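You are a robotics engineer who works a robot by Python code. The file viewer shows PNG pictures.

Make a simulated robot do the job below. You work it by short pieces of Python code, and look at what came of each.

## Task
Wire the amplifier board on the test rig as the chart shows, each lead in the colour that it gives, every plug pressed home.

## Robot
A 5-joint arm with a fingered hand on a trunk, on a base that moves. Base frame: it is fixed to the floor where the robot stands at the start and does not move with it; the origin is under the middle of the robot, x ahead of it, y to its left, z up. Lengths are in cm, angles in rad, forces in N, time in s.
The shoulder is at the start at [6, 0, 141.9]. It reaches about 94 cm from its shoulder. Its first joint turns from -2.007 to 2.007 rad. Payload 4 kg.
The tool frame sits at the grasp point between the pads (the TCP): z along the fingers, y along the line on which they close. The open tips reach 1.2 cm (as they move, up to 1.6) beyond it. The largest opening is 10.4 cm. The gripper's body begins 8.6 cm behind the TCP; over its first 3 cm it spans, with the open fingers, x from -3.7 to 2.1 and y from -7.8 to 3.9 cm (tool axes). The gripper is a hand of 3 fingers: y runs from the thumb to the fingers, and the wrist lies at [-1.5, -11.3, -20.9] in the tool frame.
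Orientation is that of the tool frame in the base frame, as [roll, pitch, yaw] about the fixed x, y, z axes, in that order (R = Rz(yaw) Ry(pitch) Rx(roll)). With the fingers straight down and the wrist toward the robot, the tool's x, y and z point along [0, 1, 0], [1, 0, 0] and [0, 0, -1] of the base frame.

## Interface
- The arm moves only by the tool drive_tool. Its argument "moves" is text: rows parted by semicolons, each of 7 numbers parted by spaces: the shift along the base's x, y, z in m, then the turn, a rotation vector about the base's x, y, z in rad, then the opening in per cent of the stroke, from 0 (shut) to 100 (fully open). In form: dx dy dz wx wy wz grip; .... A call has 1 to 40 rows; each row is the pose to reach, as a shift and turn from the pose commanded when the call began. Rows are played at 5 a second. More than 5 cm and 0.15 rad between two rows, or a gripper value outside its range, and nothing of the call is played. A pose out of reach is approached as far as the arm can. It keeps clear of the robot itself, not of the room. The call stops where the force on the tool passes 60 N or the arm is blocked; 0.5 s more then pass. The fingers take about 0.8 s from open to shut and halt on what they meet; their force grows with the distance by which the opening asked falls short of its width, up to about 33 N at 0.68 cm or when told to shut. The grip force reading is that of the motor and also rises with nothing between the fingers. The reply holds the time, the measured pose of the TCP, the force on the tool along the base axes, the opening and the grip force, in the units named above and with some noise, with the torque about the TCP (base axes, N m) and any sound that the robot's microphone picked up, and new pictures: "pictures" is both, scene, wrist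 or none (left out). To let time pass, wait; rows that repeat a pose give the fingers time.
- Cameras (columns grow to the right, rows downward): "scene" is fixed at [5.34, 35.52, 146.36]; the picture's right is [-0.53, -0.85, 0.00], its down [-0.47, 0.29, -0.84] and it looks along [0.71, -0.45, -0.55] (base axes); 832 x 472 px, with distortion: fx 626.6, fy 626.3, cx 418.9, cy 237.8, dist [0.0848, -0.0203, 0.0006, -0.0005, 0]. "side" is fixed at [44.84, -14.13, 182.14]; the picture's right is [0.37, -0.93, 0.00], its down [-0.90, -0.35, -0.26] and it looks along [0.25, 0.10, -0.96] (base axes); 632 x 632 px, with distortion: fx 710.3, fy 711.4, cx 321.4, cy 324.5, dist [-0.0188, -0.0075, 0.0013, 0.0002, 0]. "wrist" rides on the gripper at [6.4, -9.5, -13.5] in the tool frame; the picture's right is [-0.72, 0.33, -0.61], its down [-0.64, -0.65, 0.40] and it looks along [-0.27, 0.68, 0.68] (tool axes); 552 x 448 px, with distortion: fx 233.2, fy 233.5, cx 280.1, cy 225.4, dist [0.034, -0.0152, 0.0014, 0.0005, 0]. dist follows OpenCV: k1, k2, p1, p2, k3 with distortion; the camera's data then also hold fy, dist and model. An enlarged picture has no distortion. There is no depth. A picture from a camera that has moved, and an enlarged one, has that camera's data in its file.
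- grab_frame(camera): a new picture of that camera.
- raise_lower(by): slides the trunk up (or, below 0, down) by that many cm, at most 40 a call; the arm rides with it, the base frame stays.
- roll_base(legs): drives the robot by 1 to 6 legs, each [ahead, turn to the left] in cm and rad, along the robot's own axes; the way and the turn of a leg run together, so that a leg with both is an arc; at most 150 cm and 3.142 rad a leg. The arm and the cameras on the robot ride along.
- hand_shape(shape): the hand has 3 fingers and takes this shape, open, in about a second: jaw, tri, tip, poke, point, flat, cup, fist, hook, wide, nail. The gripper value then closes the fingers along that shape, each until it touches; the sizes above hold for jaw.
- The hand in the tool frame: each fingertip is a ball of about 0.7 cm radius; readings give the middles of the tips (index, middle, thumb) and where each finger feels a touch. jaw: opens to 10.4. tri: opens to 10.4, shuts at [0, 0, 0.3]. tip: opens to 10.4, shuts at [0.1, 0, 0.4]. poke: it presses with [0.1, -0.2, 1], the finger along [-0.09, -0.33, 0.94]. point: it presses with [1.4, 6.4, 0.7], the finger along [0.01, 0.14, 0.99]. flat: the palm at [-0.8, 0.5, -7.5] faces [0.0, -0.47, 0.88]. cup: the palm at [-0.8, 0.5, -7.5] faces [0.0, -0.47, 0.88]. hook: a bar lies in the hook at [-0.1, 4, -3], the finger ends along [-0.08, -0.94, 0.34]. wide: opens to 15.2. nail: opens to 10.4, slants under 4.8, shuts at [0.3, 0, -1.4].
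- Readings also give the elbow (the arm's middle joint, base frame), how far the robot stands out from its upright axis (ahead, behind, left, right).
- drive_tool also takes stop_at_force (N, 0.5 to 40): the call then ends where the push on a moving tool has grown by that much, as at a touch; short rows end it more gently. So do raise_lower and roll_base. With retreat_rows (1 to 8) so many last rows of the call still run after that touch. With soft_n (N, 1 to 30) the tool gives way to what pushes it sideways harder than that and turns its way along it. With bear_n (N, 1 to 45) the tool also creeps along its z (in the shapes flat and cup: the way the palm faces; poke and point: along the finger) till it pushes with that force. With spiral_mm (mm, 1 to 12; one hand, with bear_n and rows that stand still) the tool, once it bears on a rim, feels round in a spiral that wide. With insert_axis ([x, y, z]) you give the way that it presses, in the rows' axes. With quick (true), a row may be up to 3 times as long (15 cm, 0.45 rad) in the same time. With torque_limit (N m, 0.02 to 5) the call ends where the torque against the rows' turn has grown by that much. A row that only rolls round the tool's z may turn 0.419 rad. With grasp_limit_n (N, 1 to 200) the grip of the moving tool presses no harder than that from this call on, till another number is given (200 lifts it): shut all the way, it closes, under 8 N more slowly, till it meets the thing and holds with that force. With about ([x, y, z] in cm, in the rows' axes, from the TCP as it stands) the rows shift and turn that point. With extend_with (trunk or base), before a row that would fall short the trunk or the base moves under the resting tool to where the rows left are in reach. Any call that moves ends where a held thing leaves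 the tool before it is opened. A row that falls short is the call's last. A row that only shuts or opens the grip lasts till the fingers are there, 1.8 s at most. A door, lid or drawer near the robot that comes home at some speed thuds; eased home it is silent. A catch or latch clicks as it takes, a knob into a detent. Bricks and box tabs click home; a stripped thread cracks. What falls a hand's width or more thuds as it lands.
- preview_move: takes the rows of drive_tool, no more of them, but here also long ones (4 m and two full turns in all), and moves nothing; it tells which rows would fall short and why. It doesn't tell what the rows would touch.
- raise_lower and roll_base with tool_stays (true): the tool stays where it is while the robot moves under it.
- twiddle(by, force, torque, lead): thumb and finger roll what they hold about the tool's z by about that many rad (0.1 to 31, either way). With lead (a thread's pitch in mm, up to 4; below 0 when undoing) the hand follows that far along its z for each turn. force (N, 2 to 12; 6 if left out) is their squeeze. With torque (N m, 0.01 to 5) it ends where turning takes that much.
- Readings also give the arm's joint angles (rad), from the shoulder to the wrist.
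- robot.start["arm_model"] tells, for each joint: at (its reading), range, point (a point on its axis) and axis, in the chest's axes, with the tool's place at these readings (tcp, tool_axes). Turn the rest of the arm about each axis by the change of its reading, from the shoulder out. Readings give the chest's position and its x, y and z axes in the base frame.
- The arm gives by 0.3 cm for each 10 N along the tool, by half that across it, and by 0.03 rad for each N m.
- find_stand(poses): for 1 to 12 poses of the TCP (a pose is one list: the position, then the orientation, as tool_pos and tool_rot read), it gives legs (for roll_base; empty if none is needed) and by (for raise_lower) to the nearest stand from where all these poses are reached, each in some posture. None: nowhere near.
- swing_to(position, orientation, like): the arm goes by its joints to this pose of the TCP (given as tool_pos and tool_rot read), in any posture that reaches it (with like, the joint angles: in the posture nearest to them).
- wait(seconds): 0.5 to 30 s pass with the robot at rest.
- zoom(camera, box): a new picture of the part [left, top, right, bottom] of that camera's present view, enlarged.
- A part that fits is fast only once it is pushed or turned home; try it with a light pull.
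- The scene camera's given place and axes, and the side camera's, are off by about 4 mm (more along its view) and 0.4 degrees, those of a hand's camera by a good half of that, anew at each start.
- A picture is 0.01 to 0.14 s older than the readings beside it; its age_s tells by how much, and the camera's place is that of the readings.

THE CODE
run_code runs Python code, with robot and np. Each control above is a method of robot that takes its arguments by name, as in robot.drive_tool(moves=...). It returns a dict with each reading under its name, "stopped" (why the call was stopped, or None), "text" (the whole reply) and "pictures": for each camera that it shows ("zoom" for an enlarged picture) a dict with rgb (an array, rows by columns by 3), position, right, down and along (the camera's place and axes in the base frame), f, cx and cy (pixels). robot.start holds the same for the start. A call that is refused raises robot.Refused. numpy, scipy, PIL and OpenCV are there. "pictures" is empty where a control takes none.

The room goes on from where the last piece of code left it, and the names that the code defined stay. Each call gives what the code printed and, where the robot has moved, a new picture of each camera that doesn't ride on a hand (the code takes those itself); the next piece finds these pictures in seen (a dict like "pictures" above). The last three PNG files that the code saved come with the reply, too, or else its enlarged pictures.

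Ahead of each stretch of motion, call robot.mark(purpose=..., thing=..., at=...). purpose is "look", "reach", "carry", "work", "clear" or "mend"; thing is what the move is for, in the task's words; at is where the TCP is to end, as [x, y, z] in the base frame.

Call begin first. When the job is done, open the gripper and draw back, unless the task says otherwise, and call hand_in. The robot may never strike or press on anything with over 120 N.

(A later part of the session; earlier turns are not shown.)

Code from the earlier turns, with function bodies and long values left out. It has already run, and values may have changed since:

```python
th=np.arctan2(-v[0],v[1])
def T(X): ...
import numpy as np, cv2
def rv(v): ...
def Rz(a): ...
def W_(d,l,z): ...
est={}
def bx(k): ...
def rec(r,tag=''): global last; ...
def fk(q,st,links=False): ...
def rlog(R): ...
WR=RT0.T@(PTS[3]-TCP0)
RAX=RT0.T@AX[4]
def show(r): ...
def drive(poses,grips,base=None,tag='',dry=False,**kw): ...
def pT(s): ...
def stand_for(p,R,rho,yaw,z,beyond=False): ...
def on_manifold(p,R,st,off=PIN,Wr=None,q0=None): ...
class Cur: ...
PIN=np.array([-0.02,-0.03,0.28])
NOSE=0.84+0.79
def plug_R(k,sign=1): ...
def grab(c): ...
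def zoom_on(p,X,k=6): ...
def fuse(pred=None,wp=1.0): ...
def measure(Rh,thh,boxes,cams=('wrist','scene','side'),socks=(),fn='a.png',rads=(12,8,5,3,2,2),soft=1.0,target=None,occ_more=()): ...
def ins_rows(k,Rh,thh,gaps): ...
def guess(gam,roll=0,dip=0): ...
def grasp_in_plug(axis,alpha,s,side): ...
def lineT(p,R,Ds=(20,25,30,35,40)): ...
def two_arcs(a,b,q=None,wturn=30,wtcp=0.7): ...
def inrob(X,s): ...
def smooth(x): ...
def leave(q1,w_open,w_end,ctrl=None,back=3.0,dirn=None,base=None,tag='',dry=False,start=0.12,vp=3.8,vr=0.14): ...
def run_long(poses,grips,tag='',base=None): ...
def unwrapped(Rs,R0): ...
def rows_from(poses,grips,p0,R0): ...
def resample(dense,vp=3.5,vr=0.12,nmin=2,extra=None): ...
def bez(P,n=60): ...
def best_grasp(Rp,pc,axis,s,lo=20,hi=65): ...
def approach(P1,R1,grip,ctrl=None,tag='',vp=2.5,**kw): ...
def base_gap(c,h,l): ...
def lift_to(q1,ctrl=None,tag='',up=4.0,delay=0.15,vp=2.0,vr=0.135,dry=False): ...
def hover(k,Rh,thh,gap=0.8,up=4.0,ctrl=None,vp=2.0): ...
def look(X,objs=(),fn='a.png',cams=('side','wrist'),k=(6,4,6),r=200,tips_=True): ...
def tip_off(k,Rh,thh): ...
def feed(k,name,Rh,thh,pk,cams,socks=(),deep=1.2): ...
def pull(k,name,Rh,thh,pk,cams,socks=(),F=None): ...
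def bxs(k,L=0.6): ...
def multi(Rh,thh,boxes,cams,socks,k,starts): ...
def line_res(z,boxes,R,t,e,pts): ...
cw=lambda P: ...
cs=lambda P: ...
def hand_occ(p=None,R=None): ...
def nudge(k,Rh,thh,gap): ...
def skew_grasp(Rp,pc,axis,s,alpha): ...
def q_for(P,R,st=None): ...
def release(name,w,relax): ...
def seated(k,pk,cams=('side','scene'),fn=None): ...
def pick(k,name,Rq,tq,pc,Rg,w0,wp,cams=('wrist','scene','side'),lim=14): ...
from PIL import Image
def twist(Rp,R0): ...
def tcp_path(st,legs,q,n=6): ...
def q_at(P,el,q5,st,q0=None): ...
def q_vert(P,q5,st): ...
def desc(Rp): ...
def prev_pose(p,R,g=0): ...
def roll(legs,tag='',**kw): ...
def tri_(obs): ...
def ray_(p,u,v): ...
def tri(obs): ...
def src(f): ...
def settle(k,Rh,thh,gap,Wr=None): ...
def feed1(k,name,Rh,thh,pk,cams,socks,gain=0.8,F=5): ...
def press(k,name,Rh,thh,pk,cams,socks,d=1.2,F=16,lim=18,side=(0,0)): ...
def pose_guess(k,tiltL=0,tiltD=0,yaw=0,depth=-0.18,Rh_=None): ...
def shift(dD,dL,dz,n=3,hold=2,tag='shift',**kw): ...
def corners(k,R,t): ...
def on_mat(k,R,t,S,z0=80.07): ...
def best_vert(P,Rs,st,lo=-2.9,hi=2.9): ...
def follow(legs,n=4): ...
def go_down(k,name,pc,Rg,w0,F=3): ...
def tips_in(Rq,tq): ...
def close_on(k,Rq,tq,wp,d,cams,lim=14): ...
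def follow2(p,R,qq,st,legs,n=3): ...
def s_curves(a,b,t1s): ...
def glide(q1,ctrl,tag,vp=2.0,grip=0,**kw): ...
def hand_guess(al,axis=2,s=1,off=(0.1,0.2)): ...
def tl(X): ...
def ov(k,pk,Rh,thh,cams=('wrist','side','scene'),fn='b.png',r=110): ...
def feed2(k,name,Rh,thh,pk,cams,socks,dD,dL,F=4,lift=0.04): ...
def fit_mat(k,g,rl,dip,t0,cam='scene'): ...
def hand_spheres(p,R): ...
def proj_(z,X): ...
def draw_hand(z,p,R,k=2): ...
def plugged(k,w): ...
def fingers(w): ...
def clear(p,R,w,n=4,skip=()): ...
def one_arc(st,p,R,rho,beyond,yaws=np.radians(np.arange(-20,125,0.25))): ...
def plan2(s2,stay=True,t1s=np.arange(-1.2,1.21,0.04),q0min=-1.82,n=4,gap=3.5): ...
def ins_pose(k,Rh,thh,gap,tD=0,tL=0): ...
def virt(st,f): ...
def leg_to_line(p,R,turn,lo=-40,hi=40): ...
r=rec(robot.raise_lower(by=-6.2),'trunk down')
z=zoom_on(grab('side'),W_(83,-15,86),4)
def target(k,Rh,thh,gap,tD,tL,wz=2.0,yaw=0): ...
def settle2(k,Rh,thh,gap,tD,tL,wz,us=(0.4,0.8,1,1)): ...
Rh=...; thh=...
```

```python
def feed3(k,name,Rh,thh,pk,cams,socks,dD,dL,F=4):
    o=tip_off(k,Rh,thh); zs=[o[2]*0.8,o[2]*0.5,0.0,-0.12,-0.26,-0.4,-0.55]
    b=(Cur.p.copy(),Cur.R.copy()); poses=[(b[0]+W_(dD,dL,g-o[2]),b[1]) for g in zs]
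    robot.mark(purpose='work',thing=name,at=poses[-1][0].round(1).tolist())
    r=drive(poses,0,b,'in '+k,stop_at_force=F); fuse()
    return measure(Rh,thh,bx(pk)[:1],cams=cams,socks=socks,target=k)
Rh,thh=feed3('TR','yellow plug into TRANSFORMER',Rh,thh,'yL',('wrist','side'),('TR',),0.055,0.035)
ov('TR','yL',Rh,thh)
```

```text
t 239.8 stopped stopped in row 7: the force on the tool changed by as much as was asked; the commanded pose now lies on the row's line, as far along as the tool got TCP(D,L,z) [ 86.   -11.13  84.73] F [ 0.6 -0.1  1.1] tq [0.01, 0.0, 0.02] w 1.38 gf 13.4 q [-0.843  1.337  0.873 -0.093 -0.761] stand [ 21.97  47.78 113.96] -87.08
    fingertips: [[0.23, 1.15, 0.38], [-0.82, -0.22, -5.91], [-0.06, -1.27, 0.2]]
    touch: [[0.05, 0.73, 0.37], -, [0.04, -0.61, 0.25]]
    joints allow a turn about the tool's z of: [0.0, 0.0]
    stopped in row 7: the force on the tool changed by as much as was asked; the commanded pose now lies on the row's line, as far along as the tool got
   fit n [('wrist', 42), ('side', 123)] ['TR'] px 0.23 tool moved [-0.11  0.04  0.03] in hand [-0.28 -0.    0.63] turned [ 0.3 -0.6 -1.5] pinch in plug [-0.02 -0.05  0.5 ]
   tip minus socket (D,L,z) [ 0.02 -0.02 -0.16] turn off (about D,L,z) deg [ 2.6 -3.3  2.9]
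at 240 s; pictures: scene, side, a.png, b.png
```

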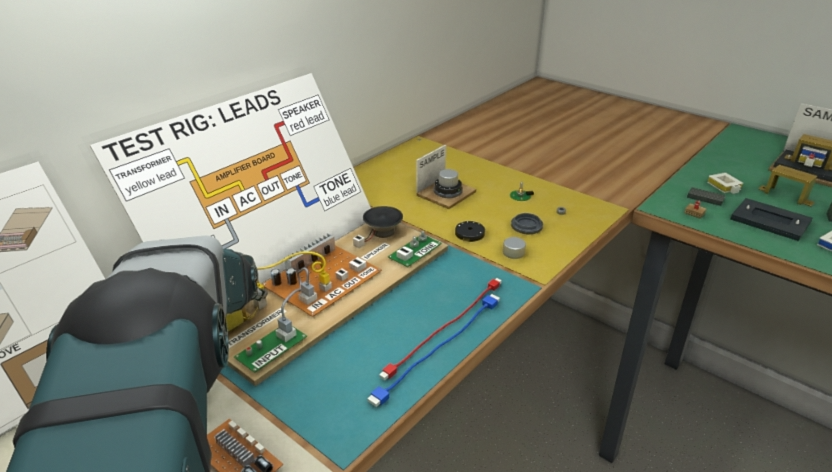

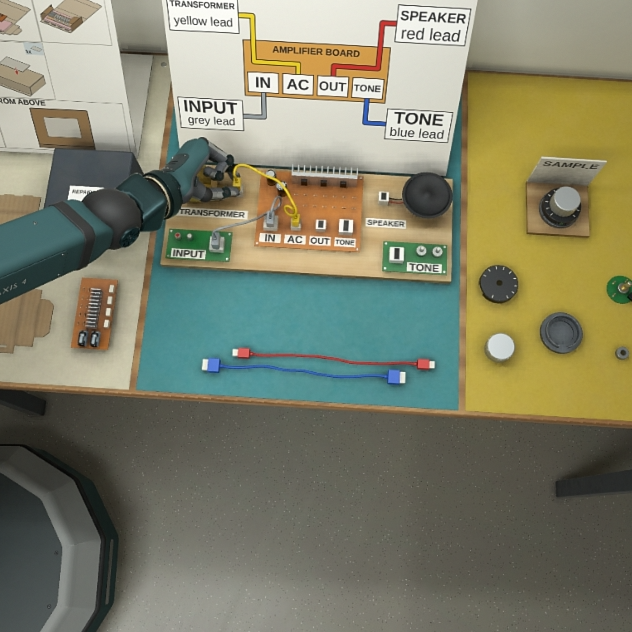

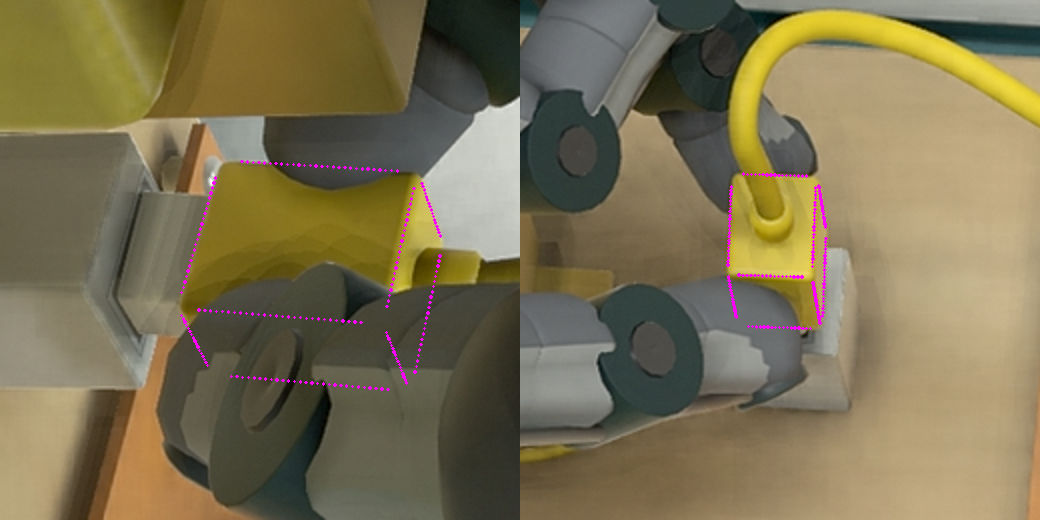

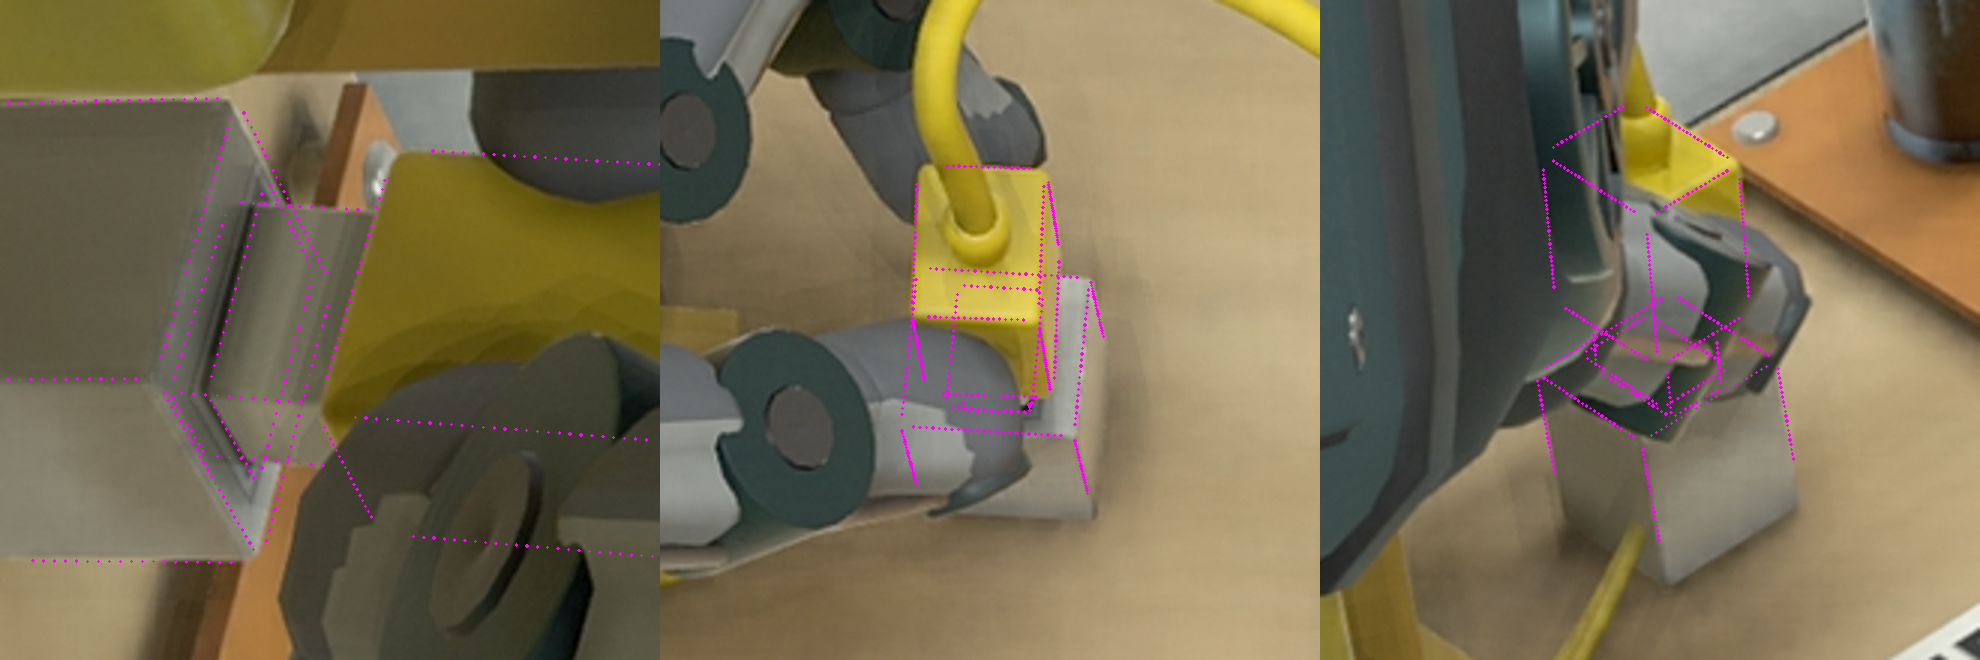

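```python
def press2(k,name,Rh,thh,pk,cams,socks,d=1.1,F=13,lim=14,side=(0,0),roll_=0.0):
    b=(Cur.p.copy(),Cur.R.copy()); xs=list(np.arange(0.2,d-0.05,0.18))+[d]*3; P=b[0]+b[1]@PIN; ax=b[1]@RAX; poses=[]
    for x in xs:
        u=min(1,x/0.6); R=rv(ax*np.radians(roll_)*u)@b[1]; poses.append((P+W_(side[0]*u,side[1]*u,-x)-R@PIN,R))
    robot.mark(purpose='work',thing=name,at=(b[0]-[0,0,0.6]).round(1).tolist())
    r=drive(poses,0,b,'press '+k,stop_at_force=F,grasp_limit_n=lim); fuse()
    Rp=b[1]@Rh; tp=b[0]+b[1]@thh-[0,0,0.52 if 'snap' in str(last.get('heard')) else 0.15]
    return measure(Cur.R.T@Rp,Cur.R.T@(tp-Cur.p),bx(pk)[:1],cams=cams,socks=socks,target=k,soft=2)
Rh,thh=press2('TR','yellow plug into TRANSFORMER',Rh,thh,'yL',('wrist','side'),('TR',),d=1.1,F=13,lim=14,side=(-0.05,0),roll_=3)
ov('TR','yL',Rh,thh)
```

```text
t 241.8 stopped None TCP(D,L,z) [ 86.07 -11.09  84.17] F [-1.   2.3  8.3] tq [-0.02, 0.03, 0.02] w 1.38 gf 13.6 q [-0.84   1.354  0.859 -0.098 -0.709] stand [ 22.15  47.94 114.09] -87.15
    mean force: [-1.4, 2.06, 9.93]
    fingertips: [[0.23, 1.15, 0.38], [-0.82, -0.22, -5.91], [-0.19, -1.22, 0.18]]
    touch: [[0.08, 0.7, 0.29], -, [-0.04, -0.71, 0.21]]
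    joints allow a turn about the tool's z of: [0.0, 0.0]
    heard: snap
   fit n [('wrist', 44), ('side', 122)] ['TR'] px 0.24 tool moved [-0.08  0.06 -0.02] in hand [-0.35  0.03  0.53] turned [ 0.1 -0.3  1.9] pinch in plug [ 0.04 -0.04  0.44]
   tip minus socket (D,L,z) [ 0.08  0.   -0.69] turn off (about D,L,z) deg [ 2.4 -4.3  1.3]
at 242 s; pictures: scene, side, a.png, b.png
```

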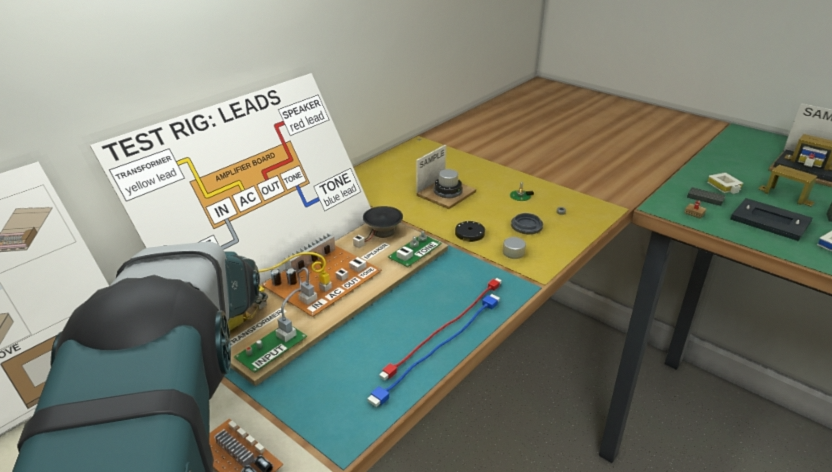

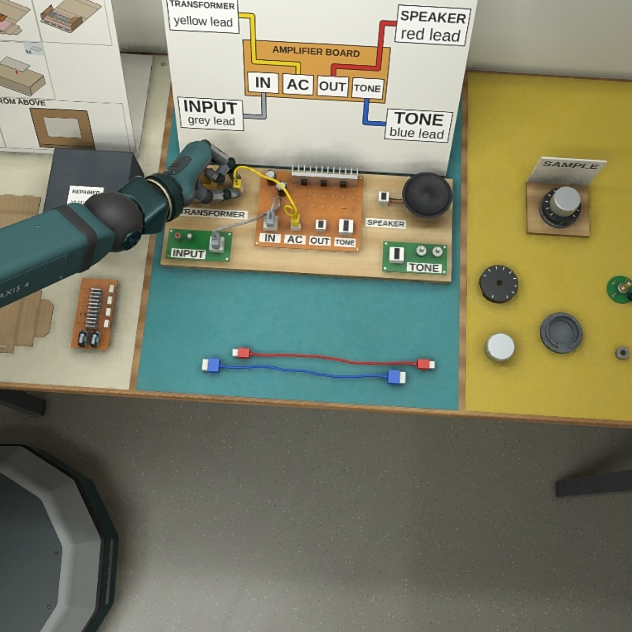

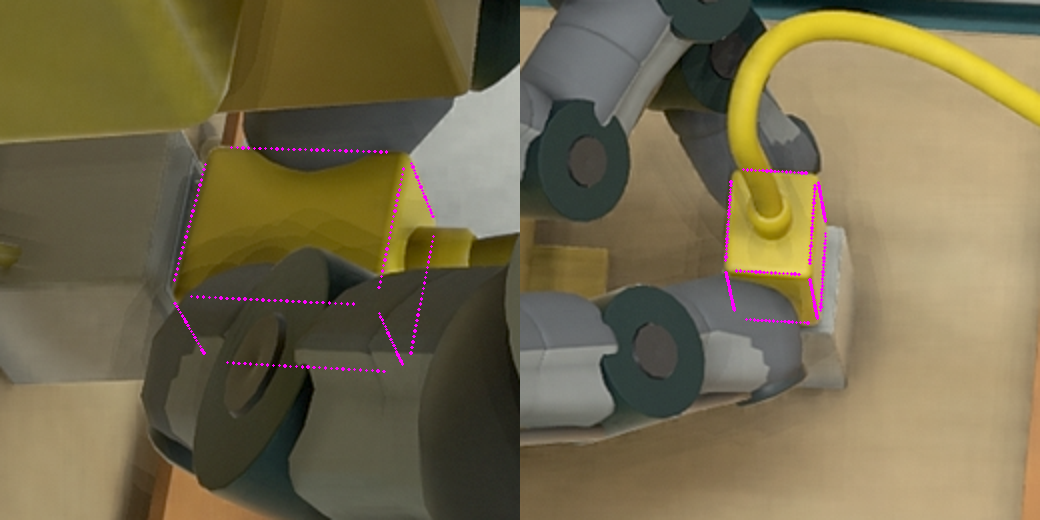

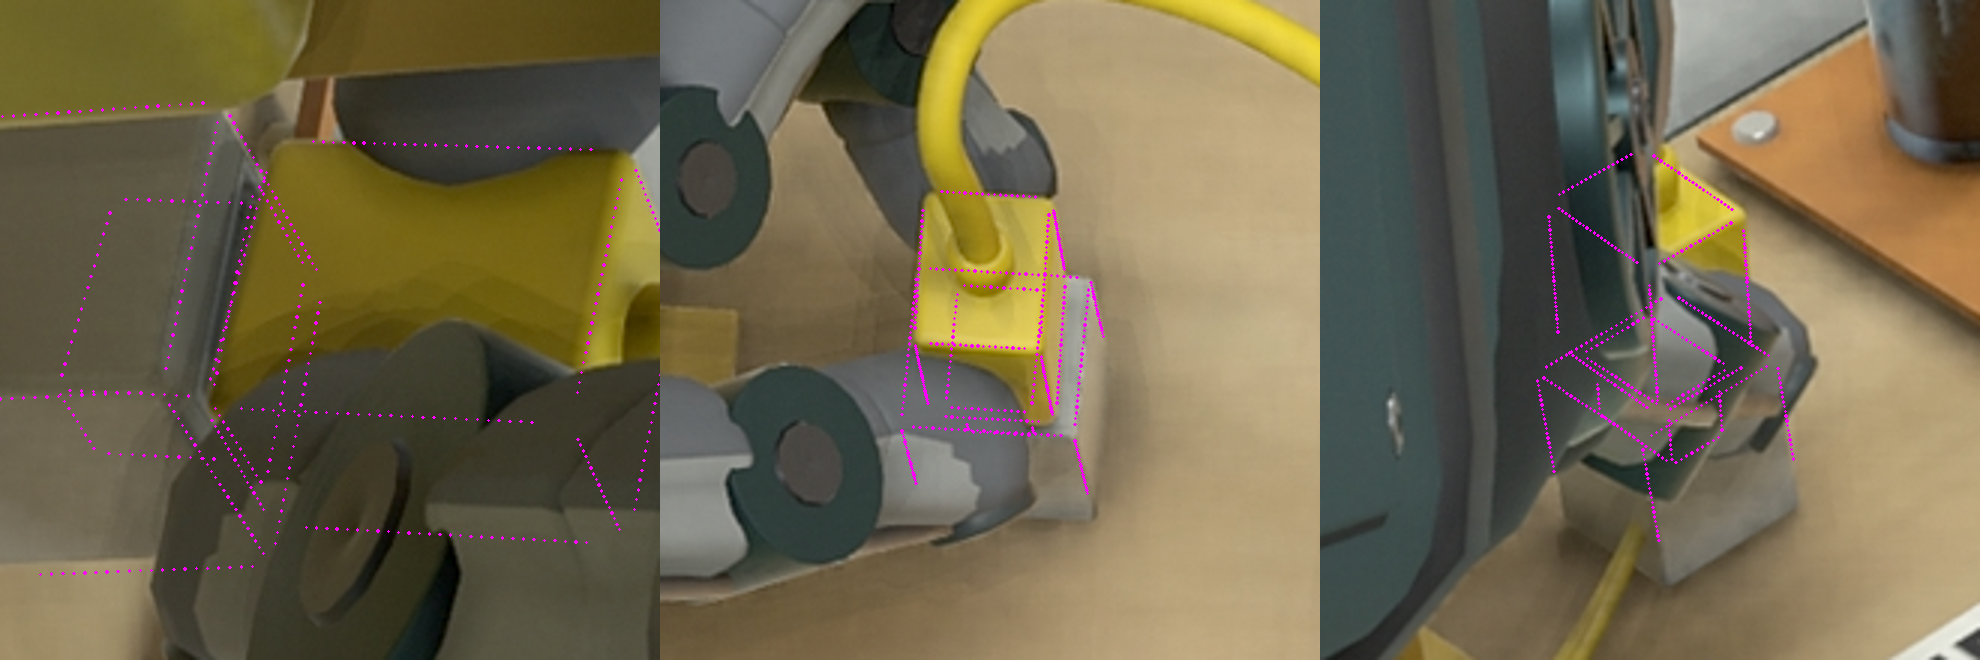

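```python
Rh,thh=pull('TR','yellow plug in TRANSFORMER',Rh,thh,'yL',('wrist','side'),('TR',),F=6.5)
for k in ('rL','rR','bL','bR'): print(k,T(est[k][:3]).round(2),np.degrees(est[k][3]-th).round(1))
src(plug_R)
```

```text
t 242.8 stopped None TCP(D,L,z) [ 85.94 -11.21  84.19] F [1.  0.7 0.1] tq [-0.02, 0.02, 0.06] w 1.37 gf 14.1 q [-0.84   1.346  0.866 -0.093 -0.709] stand [ 22.07  47.77 113.88] -87.14
    mean force: [0.51, 0.63, 0.25]
    fingertips: [[0.23, 1.15, 0.38], [-0.82, -0.22, -5.91], [-0.11, -1.2, 0.26]]
    touch: [[0.11, 0.71, 0.33], -, [-0.01, -0.72, 0.17]]
    joints allow a turn about the tool's z of: [0.0, 0.0]
   fit n [('wrist', 43), ('side', 122)] ['TR'] px 0.22 tool moved [-0.11  0.03  0.02] in hand [-0.25 -0.01  0.61] turned [-1.9 -0.2  1.2] pinch in plug [-0.04 -0.09  0.42]
   tip minus socket (D,L,z) [ 0.09 -0.   -0.67] turn off (about D,L,z) deg [ 2.1 -6.2  1.5]
rL [ 60.8  -14.66  80.62] 89.9
rR [ 60.76 -40.9   80.62] -90.0
bL [ 58.73 -10.44  80.62] 89.4
bR [ 58.62 -36.68  80.62] -90.3
plug_R 
 Rz + NULL est k [] 3 [] call1 None None BSLICE2 0 BTUPLE2 [] sign * =>y Zv UNARY_NEGATIVE =>x np stack + NULL|self x, y np cross + NULL|self x, y call2 BLIST3 1 call2 RETURN_VALUE
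at 243 s; pictures: scene, side, a.png
```

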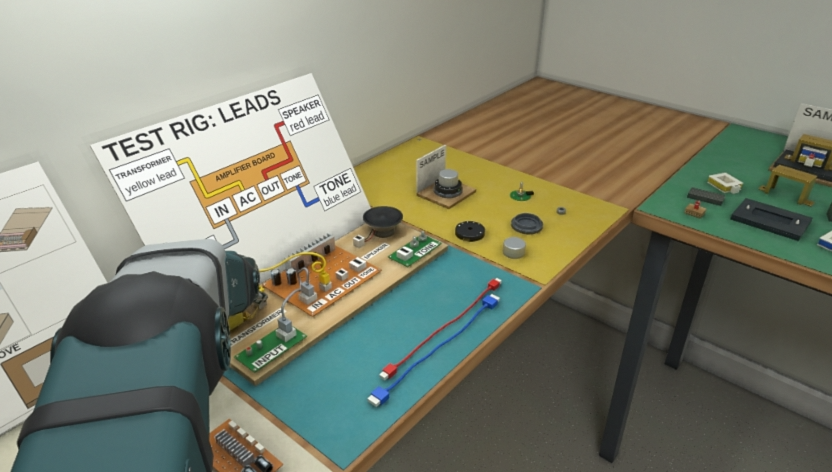

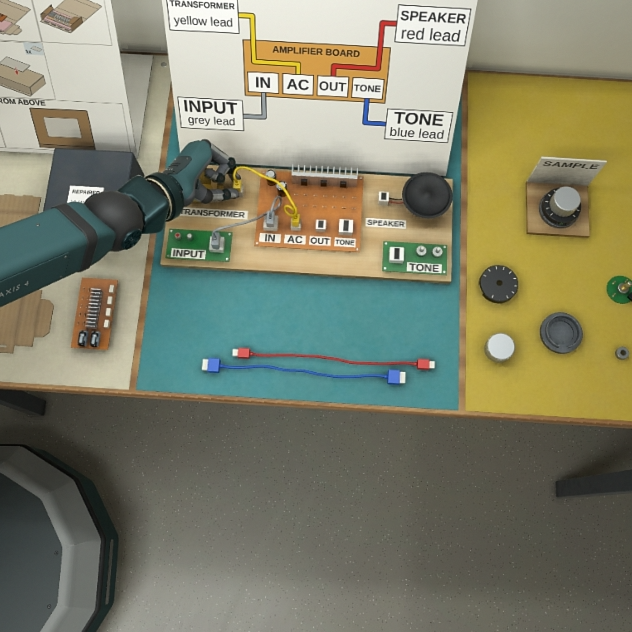

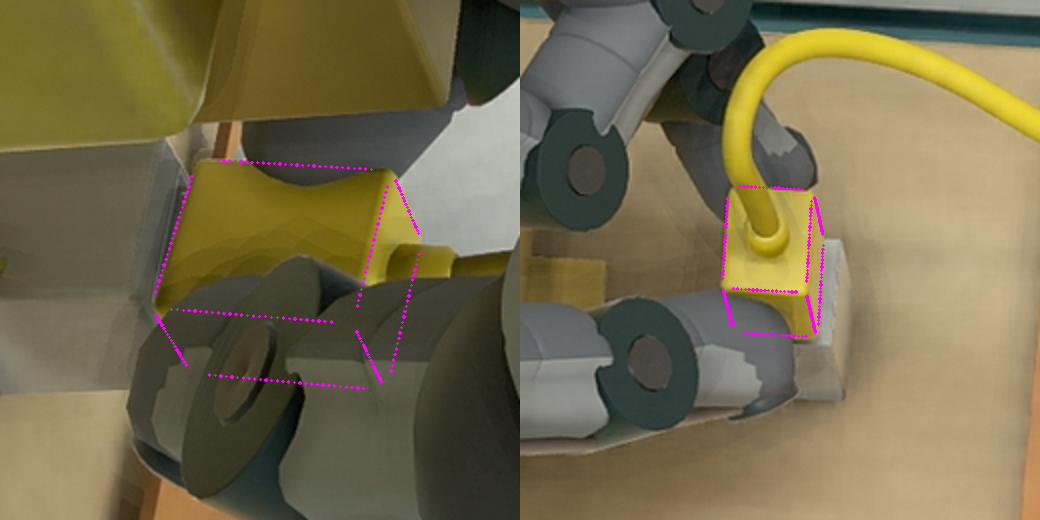

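```python
robot.mark(purpose='work',thing='yellow plug in TRANSFORMER',at=(Cur.p+[0,0,0.3]).round(1).tolist())
shift(0.15,0,0.3,n=2,hold=3,tag='pull TR')
Rh,thh=measure(Rh,thh,bx('yL')[:1],cams=('wrist','side'),socks=('TR',),target='TR',soft=2)
plugged('TR',1.38)
Rr=Rz(est['rL'][3]); tr_=est['rL'][:3].copy()
G=grasp_in_plug(1,np.radians(53),1,1); Rg=Rr@G; pg=tr_+[0,0,0.35]-Rg@PIN; print(lineT(pg,Rg))
sP=stand_for(pg,Rg,36,np.radians(95),Cur.st[2]); print(pT(sP),q_for(pg,Rg,sP))
q1=best_vert(W_(63,-12,91),[Cur.R,Rg],Cur.st,-2.9,1.0); p1,R1=fk(q1,Cur.st); print(q1,T(p1+R1@WR))
```

```text
t 243.9 stopped None TCP(D,L,z) [ 86.03 -11.3   84.34] F [-2.9  0.3 -5.9] tq [0.0, 0.06, 0.05] w 1.15 gf 14.1 q [-0.841  1.346  0.859 -0.082 -0.709] stand [ 21.97  47.56 113.89] -87.06
    mean force: [-2.1, -0.67, -4.8]
    fingertips: [[0.14, 0.94, 0.25], [-0.82, -0.22, -5.91], [0.09, -1.23, 0.29]]
    touch: [[0.01, 0.58, 0.33], -, [0.11, -0.81, 0.3]]
    joints allow a turn about the tool's z of: [0.0, 0.0]
   fit n [('wrist', 27), ('side', 120)] ['TR'] px 0.19 tool moved [-0.03  0.08 -0.03] in hand [-0.22 -0.13  0.7 ] turned [2.1 1.6 2.6] pinch in plug [-0.13 -0.06  0.53]
   tip minus socket (D,L,z) [ 0.15  0.01 -0.69] turn off (about D,L,z) deg [ 4.3 -6.4 -1.5]
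az   46.6  wrist [ 49. -32.  93.] cam [ 51. -22.  94.] | (20,-64;43) (25,-58;36) (30,-53;28) (35,-48;21) (40,-42;14)
[ 20.74 -54.14 113.88 -48.41] [-1.655  1.033  2.079 -1.039  1.144]
[-0.645  1.396  0.317  1.428 -1.3  ] [ 67.007 -11.818 114.744]
at 244 s; pictures: scene, side, a.png
```

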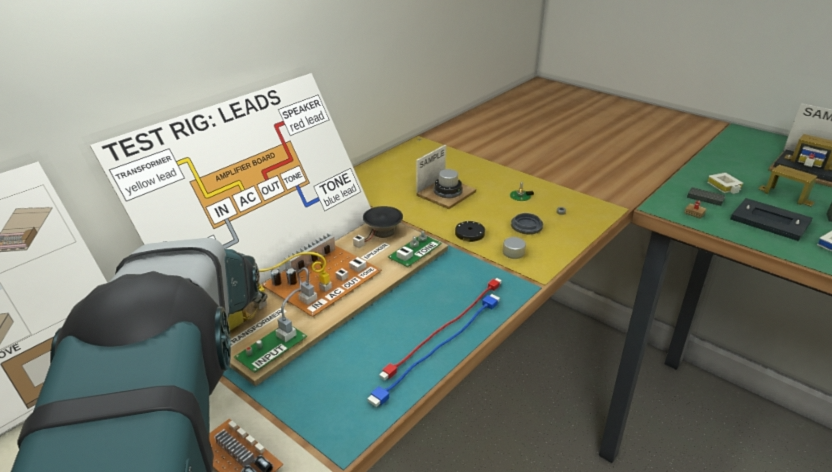

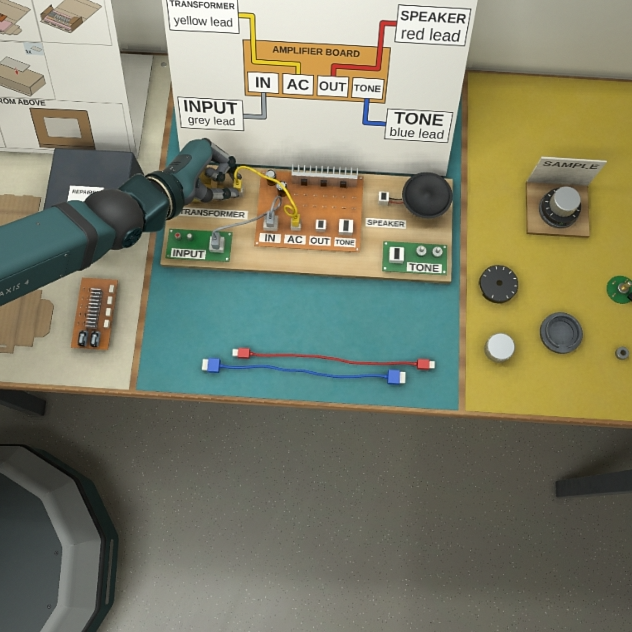

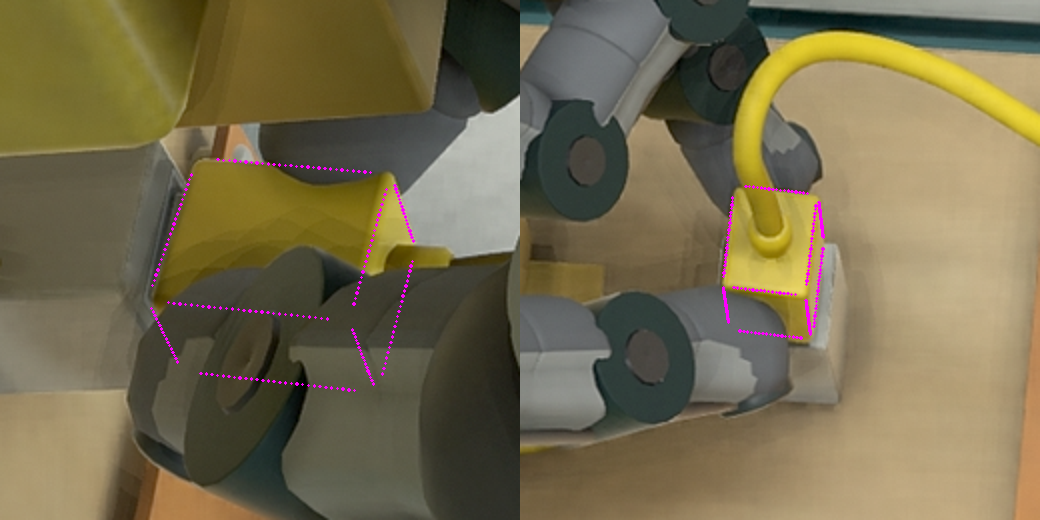

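```python
import time, inspect
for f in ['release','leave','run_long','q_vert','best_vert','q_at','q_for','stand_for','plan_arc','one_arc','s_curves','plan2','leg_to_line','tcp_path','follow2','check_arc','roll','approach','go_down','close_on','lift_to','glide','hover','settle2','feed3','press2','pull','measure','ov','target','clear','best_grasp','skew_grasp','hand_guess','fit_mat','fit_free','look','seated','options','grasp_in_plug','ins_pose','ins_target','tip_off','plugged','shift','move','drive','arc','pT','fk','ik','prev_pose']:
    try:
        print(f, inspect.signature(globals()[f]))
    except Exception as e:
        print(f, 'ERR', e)
print(Cur.p, Cur.q, Cur.st)
print(sP, pg, T(pg))
```

```text
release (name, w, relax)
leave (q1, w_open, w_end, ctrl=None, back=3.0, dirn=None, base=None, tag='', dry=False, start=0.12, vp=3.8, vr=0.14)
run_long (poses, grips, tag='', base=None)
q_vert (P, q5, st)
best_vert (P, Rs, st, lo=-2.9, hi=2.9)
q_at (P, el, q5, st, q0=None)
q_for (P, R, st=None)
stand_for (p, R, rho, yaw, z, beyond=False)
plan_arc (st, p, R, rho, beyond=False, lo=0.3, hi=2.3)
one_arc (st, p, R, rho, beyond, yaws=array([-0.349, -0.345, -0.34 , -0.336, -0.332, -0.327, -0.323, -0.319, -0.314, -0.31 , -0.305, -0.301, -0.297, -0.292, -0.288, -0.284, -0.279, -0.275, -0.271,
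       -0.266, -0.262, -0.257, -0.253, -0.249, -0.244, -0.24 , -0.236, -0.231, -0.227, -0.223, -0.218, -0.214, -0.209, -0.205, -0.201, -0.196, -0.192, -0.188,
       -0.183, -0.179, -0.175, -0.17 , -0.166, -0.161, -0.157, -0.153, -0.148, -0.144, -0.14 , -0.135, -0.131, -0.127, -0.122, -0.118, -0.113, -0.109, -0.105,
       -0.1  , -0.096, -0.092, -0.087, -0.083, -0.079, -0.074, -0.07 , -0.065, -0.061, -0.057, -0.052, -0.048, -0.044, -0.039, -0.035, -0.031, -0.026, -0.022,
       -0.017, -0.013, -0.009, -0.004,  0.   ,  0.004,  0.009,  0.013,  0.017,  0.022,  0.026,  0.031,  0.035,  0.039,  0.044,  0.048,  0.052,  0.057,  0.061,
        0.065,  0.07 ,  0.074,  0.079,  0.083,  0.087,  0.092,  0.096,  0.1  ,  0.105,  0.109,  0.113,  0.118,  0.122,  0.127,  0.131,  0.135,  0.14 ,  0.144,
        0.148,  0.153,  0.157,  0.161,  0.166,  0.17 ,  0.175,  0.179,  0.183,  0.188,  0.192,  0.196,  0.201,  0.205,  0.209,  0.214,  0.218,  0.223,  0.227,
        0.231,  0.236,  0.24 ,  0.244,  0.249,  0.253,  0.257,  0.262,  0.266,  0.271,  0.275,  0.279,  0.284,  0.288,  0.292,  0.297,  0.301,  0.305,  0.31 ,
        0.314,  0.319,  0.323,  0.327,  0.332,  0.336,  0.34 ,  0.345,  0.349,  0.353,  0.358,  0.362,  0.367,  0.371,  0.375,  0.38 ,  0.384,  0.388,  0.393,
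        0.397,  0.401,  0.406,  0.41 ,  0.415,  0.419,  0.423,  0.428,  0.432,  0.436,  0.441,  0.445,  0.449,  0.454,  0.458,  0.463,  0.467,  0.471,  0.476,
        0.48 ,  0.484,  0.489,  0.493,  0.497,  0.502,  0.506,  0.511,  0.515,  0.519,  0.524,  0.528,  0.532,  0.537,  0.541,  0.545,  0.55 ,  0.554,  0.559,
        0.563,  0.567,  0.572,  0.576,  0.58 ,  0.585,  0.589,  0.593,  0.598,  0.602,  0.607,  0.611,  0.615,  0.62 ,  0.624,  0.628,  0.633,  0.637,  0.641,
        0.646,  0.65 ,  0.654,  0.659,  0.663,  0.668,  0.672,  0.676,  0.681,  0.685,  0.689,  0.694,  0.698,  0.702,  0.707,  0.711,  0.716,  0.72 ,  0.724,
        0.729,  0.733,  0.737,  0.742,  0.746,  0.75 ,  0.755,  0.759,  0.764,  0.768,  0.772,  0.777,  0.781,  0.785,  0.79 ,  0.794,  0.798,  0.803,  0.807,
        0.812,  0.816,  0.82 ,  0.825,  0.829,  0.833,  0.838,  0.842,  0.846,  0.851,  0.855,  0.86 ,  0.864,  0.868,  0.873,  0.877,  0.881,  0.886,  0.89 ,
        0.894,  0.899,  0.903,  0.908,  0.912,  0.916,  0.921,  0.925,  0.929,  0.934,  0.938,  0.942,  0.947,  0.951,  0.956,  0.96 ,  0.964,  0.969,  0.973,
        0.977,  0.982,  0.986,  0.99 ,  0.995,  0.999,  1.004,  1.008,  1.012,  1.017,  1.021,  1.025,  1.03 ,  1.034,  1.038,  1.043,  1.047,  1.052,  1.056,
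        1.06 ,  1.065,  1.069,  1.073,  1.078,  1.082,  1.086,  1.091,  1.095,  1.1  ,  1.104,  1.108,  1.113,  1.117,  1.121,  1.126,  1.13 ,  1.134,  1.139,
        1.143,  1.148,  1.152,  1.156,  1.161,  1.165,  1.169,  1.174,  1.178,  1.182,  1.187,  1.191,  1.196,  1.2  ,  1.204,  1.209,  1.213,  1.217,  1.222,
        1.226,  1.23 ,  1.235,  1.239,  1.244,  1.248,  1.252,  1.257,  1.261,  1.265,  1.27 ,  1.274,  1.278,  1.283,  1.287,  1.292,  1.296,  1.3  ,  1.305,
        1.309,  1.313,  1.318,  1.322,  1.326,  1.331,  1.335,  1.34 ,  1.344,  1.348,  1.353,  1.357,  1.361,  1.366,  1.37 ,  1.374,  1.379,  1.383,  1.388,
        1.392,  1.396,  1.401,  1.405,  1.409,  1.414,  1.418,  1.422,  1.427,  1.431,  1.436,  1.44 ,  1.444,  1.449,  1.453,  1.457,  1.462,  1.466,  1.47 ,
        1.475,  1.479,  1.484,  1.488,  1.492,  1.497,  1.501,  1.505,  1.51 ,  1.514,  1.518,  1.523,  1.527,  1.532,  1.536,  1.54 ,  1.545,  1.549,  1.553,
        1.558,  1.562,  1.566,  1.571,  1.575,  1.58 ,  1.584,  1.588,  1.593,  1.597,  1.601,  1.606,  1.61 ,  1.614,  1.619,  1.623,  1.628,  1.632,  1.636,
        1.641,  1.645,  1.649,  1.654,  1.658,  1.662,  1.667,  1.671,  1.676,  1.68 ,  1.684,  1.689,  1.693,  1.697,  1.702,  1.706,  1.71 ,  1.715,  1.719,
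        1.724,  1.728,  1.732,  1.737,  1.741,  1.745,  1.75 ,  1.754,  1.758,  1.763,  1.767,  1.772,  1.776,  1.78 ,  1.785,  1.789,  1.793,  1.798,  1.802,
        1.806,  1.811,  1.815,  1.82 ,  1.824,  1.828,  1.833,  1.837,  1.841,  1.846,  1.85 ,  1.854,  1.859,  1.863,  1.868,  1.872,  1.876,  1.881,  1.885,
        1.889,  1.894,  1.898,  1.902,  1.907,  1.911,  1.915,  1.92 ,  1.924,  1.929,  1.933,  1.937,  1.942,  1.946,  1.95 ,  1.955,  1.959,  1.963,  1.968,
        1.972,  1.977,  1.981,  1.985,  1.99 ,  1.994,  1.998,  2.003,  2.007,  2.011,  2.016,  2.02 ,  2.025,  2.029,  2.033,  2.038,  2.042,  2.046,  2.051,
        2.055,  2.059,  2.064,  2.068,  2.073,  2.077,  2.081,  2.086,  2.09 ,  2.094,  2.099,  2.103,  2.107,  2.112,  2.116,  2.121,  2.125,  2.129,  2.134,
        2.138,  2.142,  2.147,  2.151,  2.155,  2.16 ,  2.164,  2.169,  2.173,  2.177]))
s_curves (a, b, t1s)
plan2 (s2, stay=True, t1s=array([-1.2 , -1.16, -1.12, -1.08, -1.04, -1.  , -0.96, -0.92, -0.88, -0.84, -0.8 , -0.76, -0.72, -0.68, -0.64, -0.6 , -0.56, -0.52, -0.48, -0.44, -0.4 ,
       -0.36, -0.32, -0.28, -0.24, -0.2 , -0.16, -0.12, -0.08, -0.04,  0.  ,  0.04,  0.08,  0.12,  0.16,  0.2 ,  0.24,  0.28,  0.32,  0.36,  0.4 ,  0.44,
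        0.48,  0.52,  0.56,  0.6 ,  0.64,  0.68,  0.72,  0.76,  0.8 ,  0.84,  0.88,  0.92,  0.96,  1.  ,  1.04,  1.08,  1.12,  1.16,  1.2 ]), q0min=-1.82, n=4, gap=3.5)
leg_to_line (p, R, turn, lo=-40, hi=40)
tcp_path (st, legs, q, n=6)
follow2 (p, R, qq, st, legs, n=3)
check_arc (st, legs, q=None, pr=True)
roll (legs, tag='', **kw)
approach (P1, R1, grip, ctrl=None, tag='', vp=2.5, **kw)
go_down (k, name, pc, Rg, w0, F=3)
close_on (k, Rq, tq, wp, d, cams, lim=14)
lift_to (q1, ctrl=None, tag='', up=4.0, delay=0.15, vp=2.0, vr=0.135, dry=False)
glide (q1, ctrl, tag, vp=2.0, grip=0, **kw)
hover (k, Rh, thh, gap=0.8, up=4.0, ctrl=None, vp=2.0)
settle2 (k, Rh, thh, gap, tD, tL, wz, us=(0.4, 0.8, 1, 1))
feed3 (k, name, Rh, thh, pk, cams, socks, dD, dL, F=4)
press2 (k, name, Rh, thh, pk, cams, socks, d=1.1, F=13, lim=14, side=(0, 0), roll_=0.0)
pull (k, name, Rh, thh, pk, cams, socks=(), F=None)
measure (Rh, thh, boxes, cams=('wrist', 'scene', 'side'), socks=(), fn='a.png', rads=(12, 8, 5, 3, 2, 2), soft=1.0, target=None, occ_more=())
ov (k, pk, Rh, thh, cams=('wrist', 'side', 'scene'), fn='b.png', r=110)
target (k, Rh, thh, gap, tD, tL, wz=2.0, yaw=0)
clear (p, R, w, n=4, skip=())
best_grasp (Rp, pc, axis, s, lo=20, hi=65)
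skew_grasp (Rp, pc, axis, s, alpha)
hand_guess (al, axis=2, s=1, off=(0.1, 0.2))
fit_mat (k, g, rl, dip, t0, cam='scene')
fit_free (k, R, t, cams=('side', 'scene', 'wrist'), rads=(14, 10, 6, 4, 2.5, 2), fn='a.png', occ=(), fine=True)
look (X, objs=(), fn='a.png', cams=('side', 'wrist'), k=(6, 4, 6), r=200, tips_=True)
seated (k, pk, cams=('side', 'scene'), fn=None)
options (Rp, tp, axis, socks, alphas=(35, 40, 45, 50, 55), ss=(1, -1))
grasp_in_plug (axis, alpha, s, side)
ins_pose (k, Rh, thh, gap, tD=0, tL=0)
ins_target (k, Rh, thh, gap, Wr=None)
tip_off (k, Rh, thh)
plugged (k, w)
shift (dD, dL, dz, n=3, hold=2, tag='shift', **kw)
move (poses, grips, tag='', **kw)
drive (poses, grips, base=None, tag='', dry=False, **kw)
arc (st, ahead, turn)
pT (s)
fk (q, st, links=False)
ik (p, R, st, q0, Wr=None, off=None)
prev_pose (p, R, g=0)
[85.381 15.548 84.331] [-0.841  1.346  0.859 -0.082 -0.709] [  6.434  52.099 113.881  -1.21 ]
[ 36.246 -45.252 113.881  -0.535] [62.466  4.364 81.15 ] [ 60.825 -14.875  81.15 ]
at 244 s; pictures: none, as the robot has not moved
```

```python
for f in ['release','leave','q_vert','best_vert','q_at','q_for','stand_for','plan2','s_curves','follow2','check_arc','roll','approach','go_down','close_on','lift_to']:
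    print('==',f); 
    try:
        r=src(globals()[f])
        if r: print(r)
    except Exception as e: print('ERR',e)
```

```text
ET_ITER call0 call1 legs 0 [] 0 [] legs 1 [] 0 [] * 0 bool(<) POP_JUMP_IF_FALSE48 min + NULL abs + NULL legs 0 [] 0 [] call1 abs + NULL legs 1 [] 0 [] call1 call2 2 bool(>) POP_JUMP_IF_FALSE2 12 JUMP_FORWARD1 0 + =>c max + NULL abs + NULL legs 0 [] 0 [] call1 abs + NULL legs 1 [] 0 [] call1 call2 140 bool(<) POP_JUMP_IF_TRUE2 JUMP_BACKWARD141 out append + NULL|self c, legs BTUPLE2 call1 POP_TOP JUMP_BACKWARD161 END_FOR POP_TOP out sort + NULL|self <code object <lambda> at MAKE_FUNCTION ('key',) call_KW1 POP_TOP BLIST0 =>res out GET_ITER EXTENDED_ARG1 FOR_ITER410 UNPACK_SEQUENCE2 =>c, legs check_arc + NULL Cur st legs None False call4 1 [] =>ck min + NULL ck call1 gap bool(<) POP_JUMP_IF_FALSE2 JUMP_BACKWARD54 stay TO_BOOL POP_JUMP_IF_FALSE72 follow2 + NULL Cur p Cur R Cur q Cur st legs 4 call6 JUMP_FORWARD1 None =>F stay TO_BOOL POP_JUMP_IF_FALSE110 F None None BSLICE2 0 BTUPLE2 [] min + NULL|self call0 q0min bool(<) POP_JUMP_IF_TRUE81 F None None BSLICE2 5 BTUPLE2 [] max + NULL|self call0 0.05 bool(>) POP_JUMP_IF_TRUE54 F None None BSLICE2 2 BTUPLE2 [] max + NULL|self call0 2.45 bool(>) POP_JUMP_IF_TRUE27 F None None BSLICE2 2 BTUPLE2 [] min + NULL|self call0 0.45 bool(<) POP_JUMP_IF_FALSE2 JUMP_BACKWARD252 res append + NULL|self round + NULL c 1 call2 np round + NULL|self legs 3 call2 tolist + NULL|self call0 np round + NULL|self ck 1 call2 tolist + NULL|self call0 F POP_JUMP_IF_NOT_NONE2 None JUMP_FORWARD37 F -1 None 5 BSLICE2 BTUPLE2 [] round + NULL|self 2 call1 tolist + NULL|self call0 BTUPLE4 call1 POP_TOP len + NULL res call1 n bool(>=) POP_JUMP_IF_TRUE3 EXTENDED_ARG1 JUMP_BACKWARD410 POP_TOP res RETURN_VALUE END_FOR POP_TOP res RETURN_VALUE
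== s_curves
s_curves 
 wrap + NULL b 3 [] a 3 [] - call1 =>tot BLIST0 =>out t1s GET_ITER FOR_ITER215 =>t1 tot, t1 - =>t2 arc + NULL a 1.0 t1 call3 None 2 BINARY_SLICE a None 2 BINARY_SLICE - =>d1, a copy + NULL|self call0 =>m, m 3 [] t1 += SWAP3 SWAP2 => arc + NULL m 1.0 t2 call3 None 2 BINARY_SLICE m None 2 BINARY_SLICE - =>d2 np stack + NULL|self d1, d2 BLIST2 1 call2 =>M abs + NULL np linalg det + NULL|self M call1 call1 0.02 bool(<) POP_JUMP_IF_FALSE2 JUMP_BACKWARD147 np linalg solve + NULL|self M, b None 2 BINARY_SLICE a None 2 BINARY_SLICE - call2 =>l, out append + NULL|self l 0 [] t1 BTUPLE2 l 1 [] t2 BTUPLE2 BLIST2 call1 POP_TOP JUMP_BACKWARD217 END_FOR POP_TOP out RETURN_VALUE
== follow2
follow2 
 st copy + NULL|self call0 =>st BLIST0 =>out legs GET_ITER FOR_ITER118 UNPACK_SEQUENCE2 =>a, t np arange + NULL|self 1 n 1 + call2 n / GET_ITER FOR_ITER69 =>u arc + NULL st, a u * t, u * call3 =>s ik + NULL p, R s, qq call4 UNPACK_SEQUENCE3 =>qq, e =>er, out append + NULL|self np r_ qq, e BTUPLE2 [] call1 POP_TOP JUMP_BACKWARD71 END_FOR POP_TOP arc + NULL st, a t call3 =>st JUMP_BACKWARD120 END_FOR POP_TOP np array + NULL|self out call1 RETURN_VALUE
== check_arc
check_arc 
 MAKE_CELL13 MAKE_CELL14 BLIST0 (99, 99, 99) LIST_EXTEND1 =>worst BLIST0 =>tc legs GET_ITER EXTENDED_ARG1 FOR_ITER271 UNPACK_SEQUENCE2 =>a, t np linspace + NULL|self 0 1 21 call3 1 None BINARY_SLICE GET_ITER FOR_ITER223 =>u arc + NULL st, a u * t, u * call3 =>s T + NULL s None 3 BINARY_SLICE call1 None 2 BINARY_SLICE =>c s 3 [] th - =>h min + NULL worst 0 [] min + NULL c h BTUPLE2 <code object <genexpr> a MAKE_FUNCTION SET_FUNCTION_ATTRIBUTE8 LEGS GET_ITER call0 call1 call2 worst 0 => ((-3, 14.7), (-3, -14.7) GET_ITER FOR_ITER80 UNPACK_SEQUENCE2 =>mx, my c Rz + NULL h call1 None 2 BSLICE2 None 2 BSLICE2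 BTUPLE2 [] mx, my BLIST2 @ + =>m min + NULL worst 1 [] 54.5 m 0 [] - call2 worst 1 => min + NULL worst 2 [] m 1 [] 80.6 + call2 worst 2 => JUMP_BACKWARD82 END_FOR POP_TOP q POP_JUMP_IF_NOT_NONE2 JUMP_BACKWARD182 tc append + NULL|self T + NULL fk + NULL q, s call2 0 [] call1 None 2 BINARY_SLICE call1 POP_TOP JUMP_BACKWARD225 END_FOR POP_TOP arc + NULL st, a t call3 =>st EXTENDED_ARG1 JUMP_BACKWARD274 END_FOR POP_TOP pr TO_BOOL POP_JUMP_IF_FALSE89 print + NULL '   end' pT + NULL st call1 'clearance leg, mast-tab np round + NULL|self worst 1 call2 q POP_JUMP_IF_NOT_NONE2 '' JUMP_FORWARD41 np round + NULL|self tc 3 None 4 BSLICE3 [] 0 call2 tolist + NULL|self call0 call5 POP_TOP st, worst BTUPLE2 RETURN_VALUE
== roll
roll 
 Cur st copy + NULL|self call0 =>st, st =>want legs GET_ITER FOR_ITER17 UNPACK_SEQUENCE2 =>a, t arc + NULL want, a t call3 =>want JUMP_BACKWARD19 END_FOR POP_TOP rec + NULL robot roll_base () 'legs' legs GET_ITER a t SWAP3 BLIST0 SWAP2 GET_ITER FOR_ITER27 UNPACK_SEQUENCE2 =>a, t float + NULL a call1 float + NULL t call1 BLIST2 LIST_APPEND2 JUMP_BACKWARD29 END_FOR POP_TOP SWAP3 =>t =>a BMAP1 kw DICT_MERGE1 call_FUNCTION_EX1 tag call2 =>r show + NULL r call1 POP_TOP fuse + NULL call0 POP_TOP DRV append + NULL|self st, legs want Cur st copy + NULL|self call0 BTUPLE4 call1 POP_TOP print + NULL '    wanted' pT + NULL want call1 'got' pT + NULL Cur st call1 call4 POP_TOP r RETURN_VALUE SWAP2 POP_TOP SWAP3 =>t =>a RERAISE0
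== approach
approach 
 on_manifold + NULL P1, R1 Cur st PIN None ('q0',) call_KW5 UNPACK_SEQUENCE4 UNPACK_SEQUENCE2 =>pp, Rp_ =>q1, e =>er abs + NULL q1 4 [] Cur q 4 [] - call1 np pi bool(>) POP_JUMP_IF_FALSE27 print + NULL 'roll far' q1 Cur q call3 POP_TOP Cur p Cur R PIN @ + =>P_ cart_path + NULL bez + NULL P_ BLIST1 list + NULL ctrl TO_BOOL POP_JUMP_IF_TRUE2 POP_TOP BLIST0 call1 + P1 BLIST1 + call1 Cur q copy + NULL|self call0 q1 Cur st smooth + NULL np linspace + NULL|self 0 1 60 call3 0.9 / call1 call5 UNPACK_SEQUENCE2 =>dense, qs Cur p Cur R BTUPLE2 dense 0 => resample + NULL dense, vp 0.135 call3 UNPACK_SEQUENCE2 =>poses =>us move + NULL poses, grip tag BTUPLE3 BMAP0 kw DICT_MERGE1 call_FUNCTION_EX1 RETURN_VALUE
== go_down
go_down 
 resample + NULL line_to + NULL pc, Rg PIN @ - Rg call2 0.8 0.1 call3 UNPACK_SEQUENCE2 =>poses, us poses, poses -1 [] BLIST1 + =>poses robot mark + NULL|self 'reach' name, poses -1 [] 0 [] round + NULL|self 1 call1 tolist + NULL|self call0 ('purpose', 'thing', 'at call_KW3 POP_TOP move + NULL poses pct + NULL w0 call1 'down ' k + F ('stop_at_force',) call_KW4 =>r, r RETURN_VALUE
== close_on
close_on 
 Cur p copy + NULL|self call0 Cur R copy + NULL|self call0 BTUPLE2 =>b drive + NULL (0.3, 0.8, 1, 1, 1) GET_ITER u SWAP2 BLIST0 SWAP2 GET_ITER FOR_ITER17 =>u, b 0 [] d, u * + b 1 [] BTUPLE2 LIST_APPEND2 JUMP_BACKWARD19 END_FOR POP_TOP SWAP2 =>u pct + NULL wp 0.45 + call1 pct + NULL wp 0.1 + call1 pct + NULL wp 0.3 - call1 0 0 BLIST5 b 'close ' k + lim ('grasp_limit_n',) call_KW5 =>r fuse + NULL call0 POP_TOP measure + NULL Cur R T Rq @ Cur R T tq Cur p - @ bx + NULL k call1 cams 2 ('cams', 'soft') call_KW5 RETURN_VALUE SWAP2 POP_TOP SWAP2 =>u RERAISE0
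== lift_to
lift_to 
 Cur st =>st Cur p Cur R PIN @ + =>P_ fk + NULL q1, st call2 UNPACK_SEQUENCE2 =>p1, R1 p1, R1 PIN @ + =>P1 bez + NULL P_, P_ 0 0 up BLIST3 + BLIST2 list + NULL ctrl TO_BOOL POP_JUMP_IF_TRUE2 POP_TOP BLIST0 call1 + P1 BLIST1 + call1 =>pts smooth + NULL np linspace + NULL|self 0 1 60 call3 delay - 1 delay - / call1 =>us cart_path + NULL pts Cur q copy + NULL|self call0 q1, st us call5 UNPACK_SEQUENCE2 =>dense =>qs Cur p Cur R BTUPLE2 dense 0 => resample + NULL dense, vp vr np r_ np linspace + NULL|self 2 1 10 call3 np ones + NULL|self 60 call1 BTUPLE2 [] ('extra',) call_KW4 UNPACK_SEQUENCE2 =>poses =>uu min + NULL <code object <genexpr> a MAKE_FUNCTION poses GET_ITER call0 call1 =>low print + NULL '  ' len + NULL poses call1 'rows; camera lowest' round + NULL low 1 call2 'wrist farthest D' round + NULL max + NULL <code object <genexpr> a MAKE_FUNCTION poses GET_ITER call0 call1 1 call2 call6 POP_TOP dry TO_BOOL POP_JUMP_IF_FALSE98 print + NULL np array + NULL|self poses GET_ITER p R SWAP3 BLIST0 SWAP2 GET_ITER FOR_ITER17 UNPACK_SEQUENCE2 =>p =>R T + NULL p call1 LIST_APPEND2 JUMP_BACKWARD19 END_FOR POP_TOP SWAP3 =>R =>p call1 None None 3 BSLICE3 [] round + NULL|self 0 call1 tolist + NULL|self call0 call1 POP_TOP poses RETURN_VALUE run_long + NULL poses 0 tag call3 RETURN_VALUE SWAP2 POP_TOP SWAP3 =>R =>p RERAISE0
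at 244 s; pictures: none, as the robot has not moved
```

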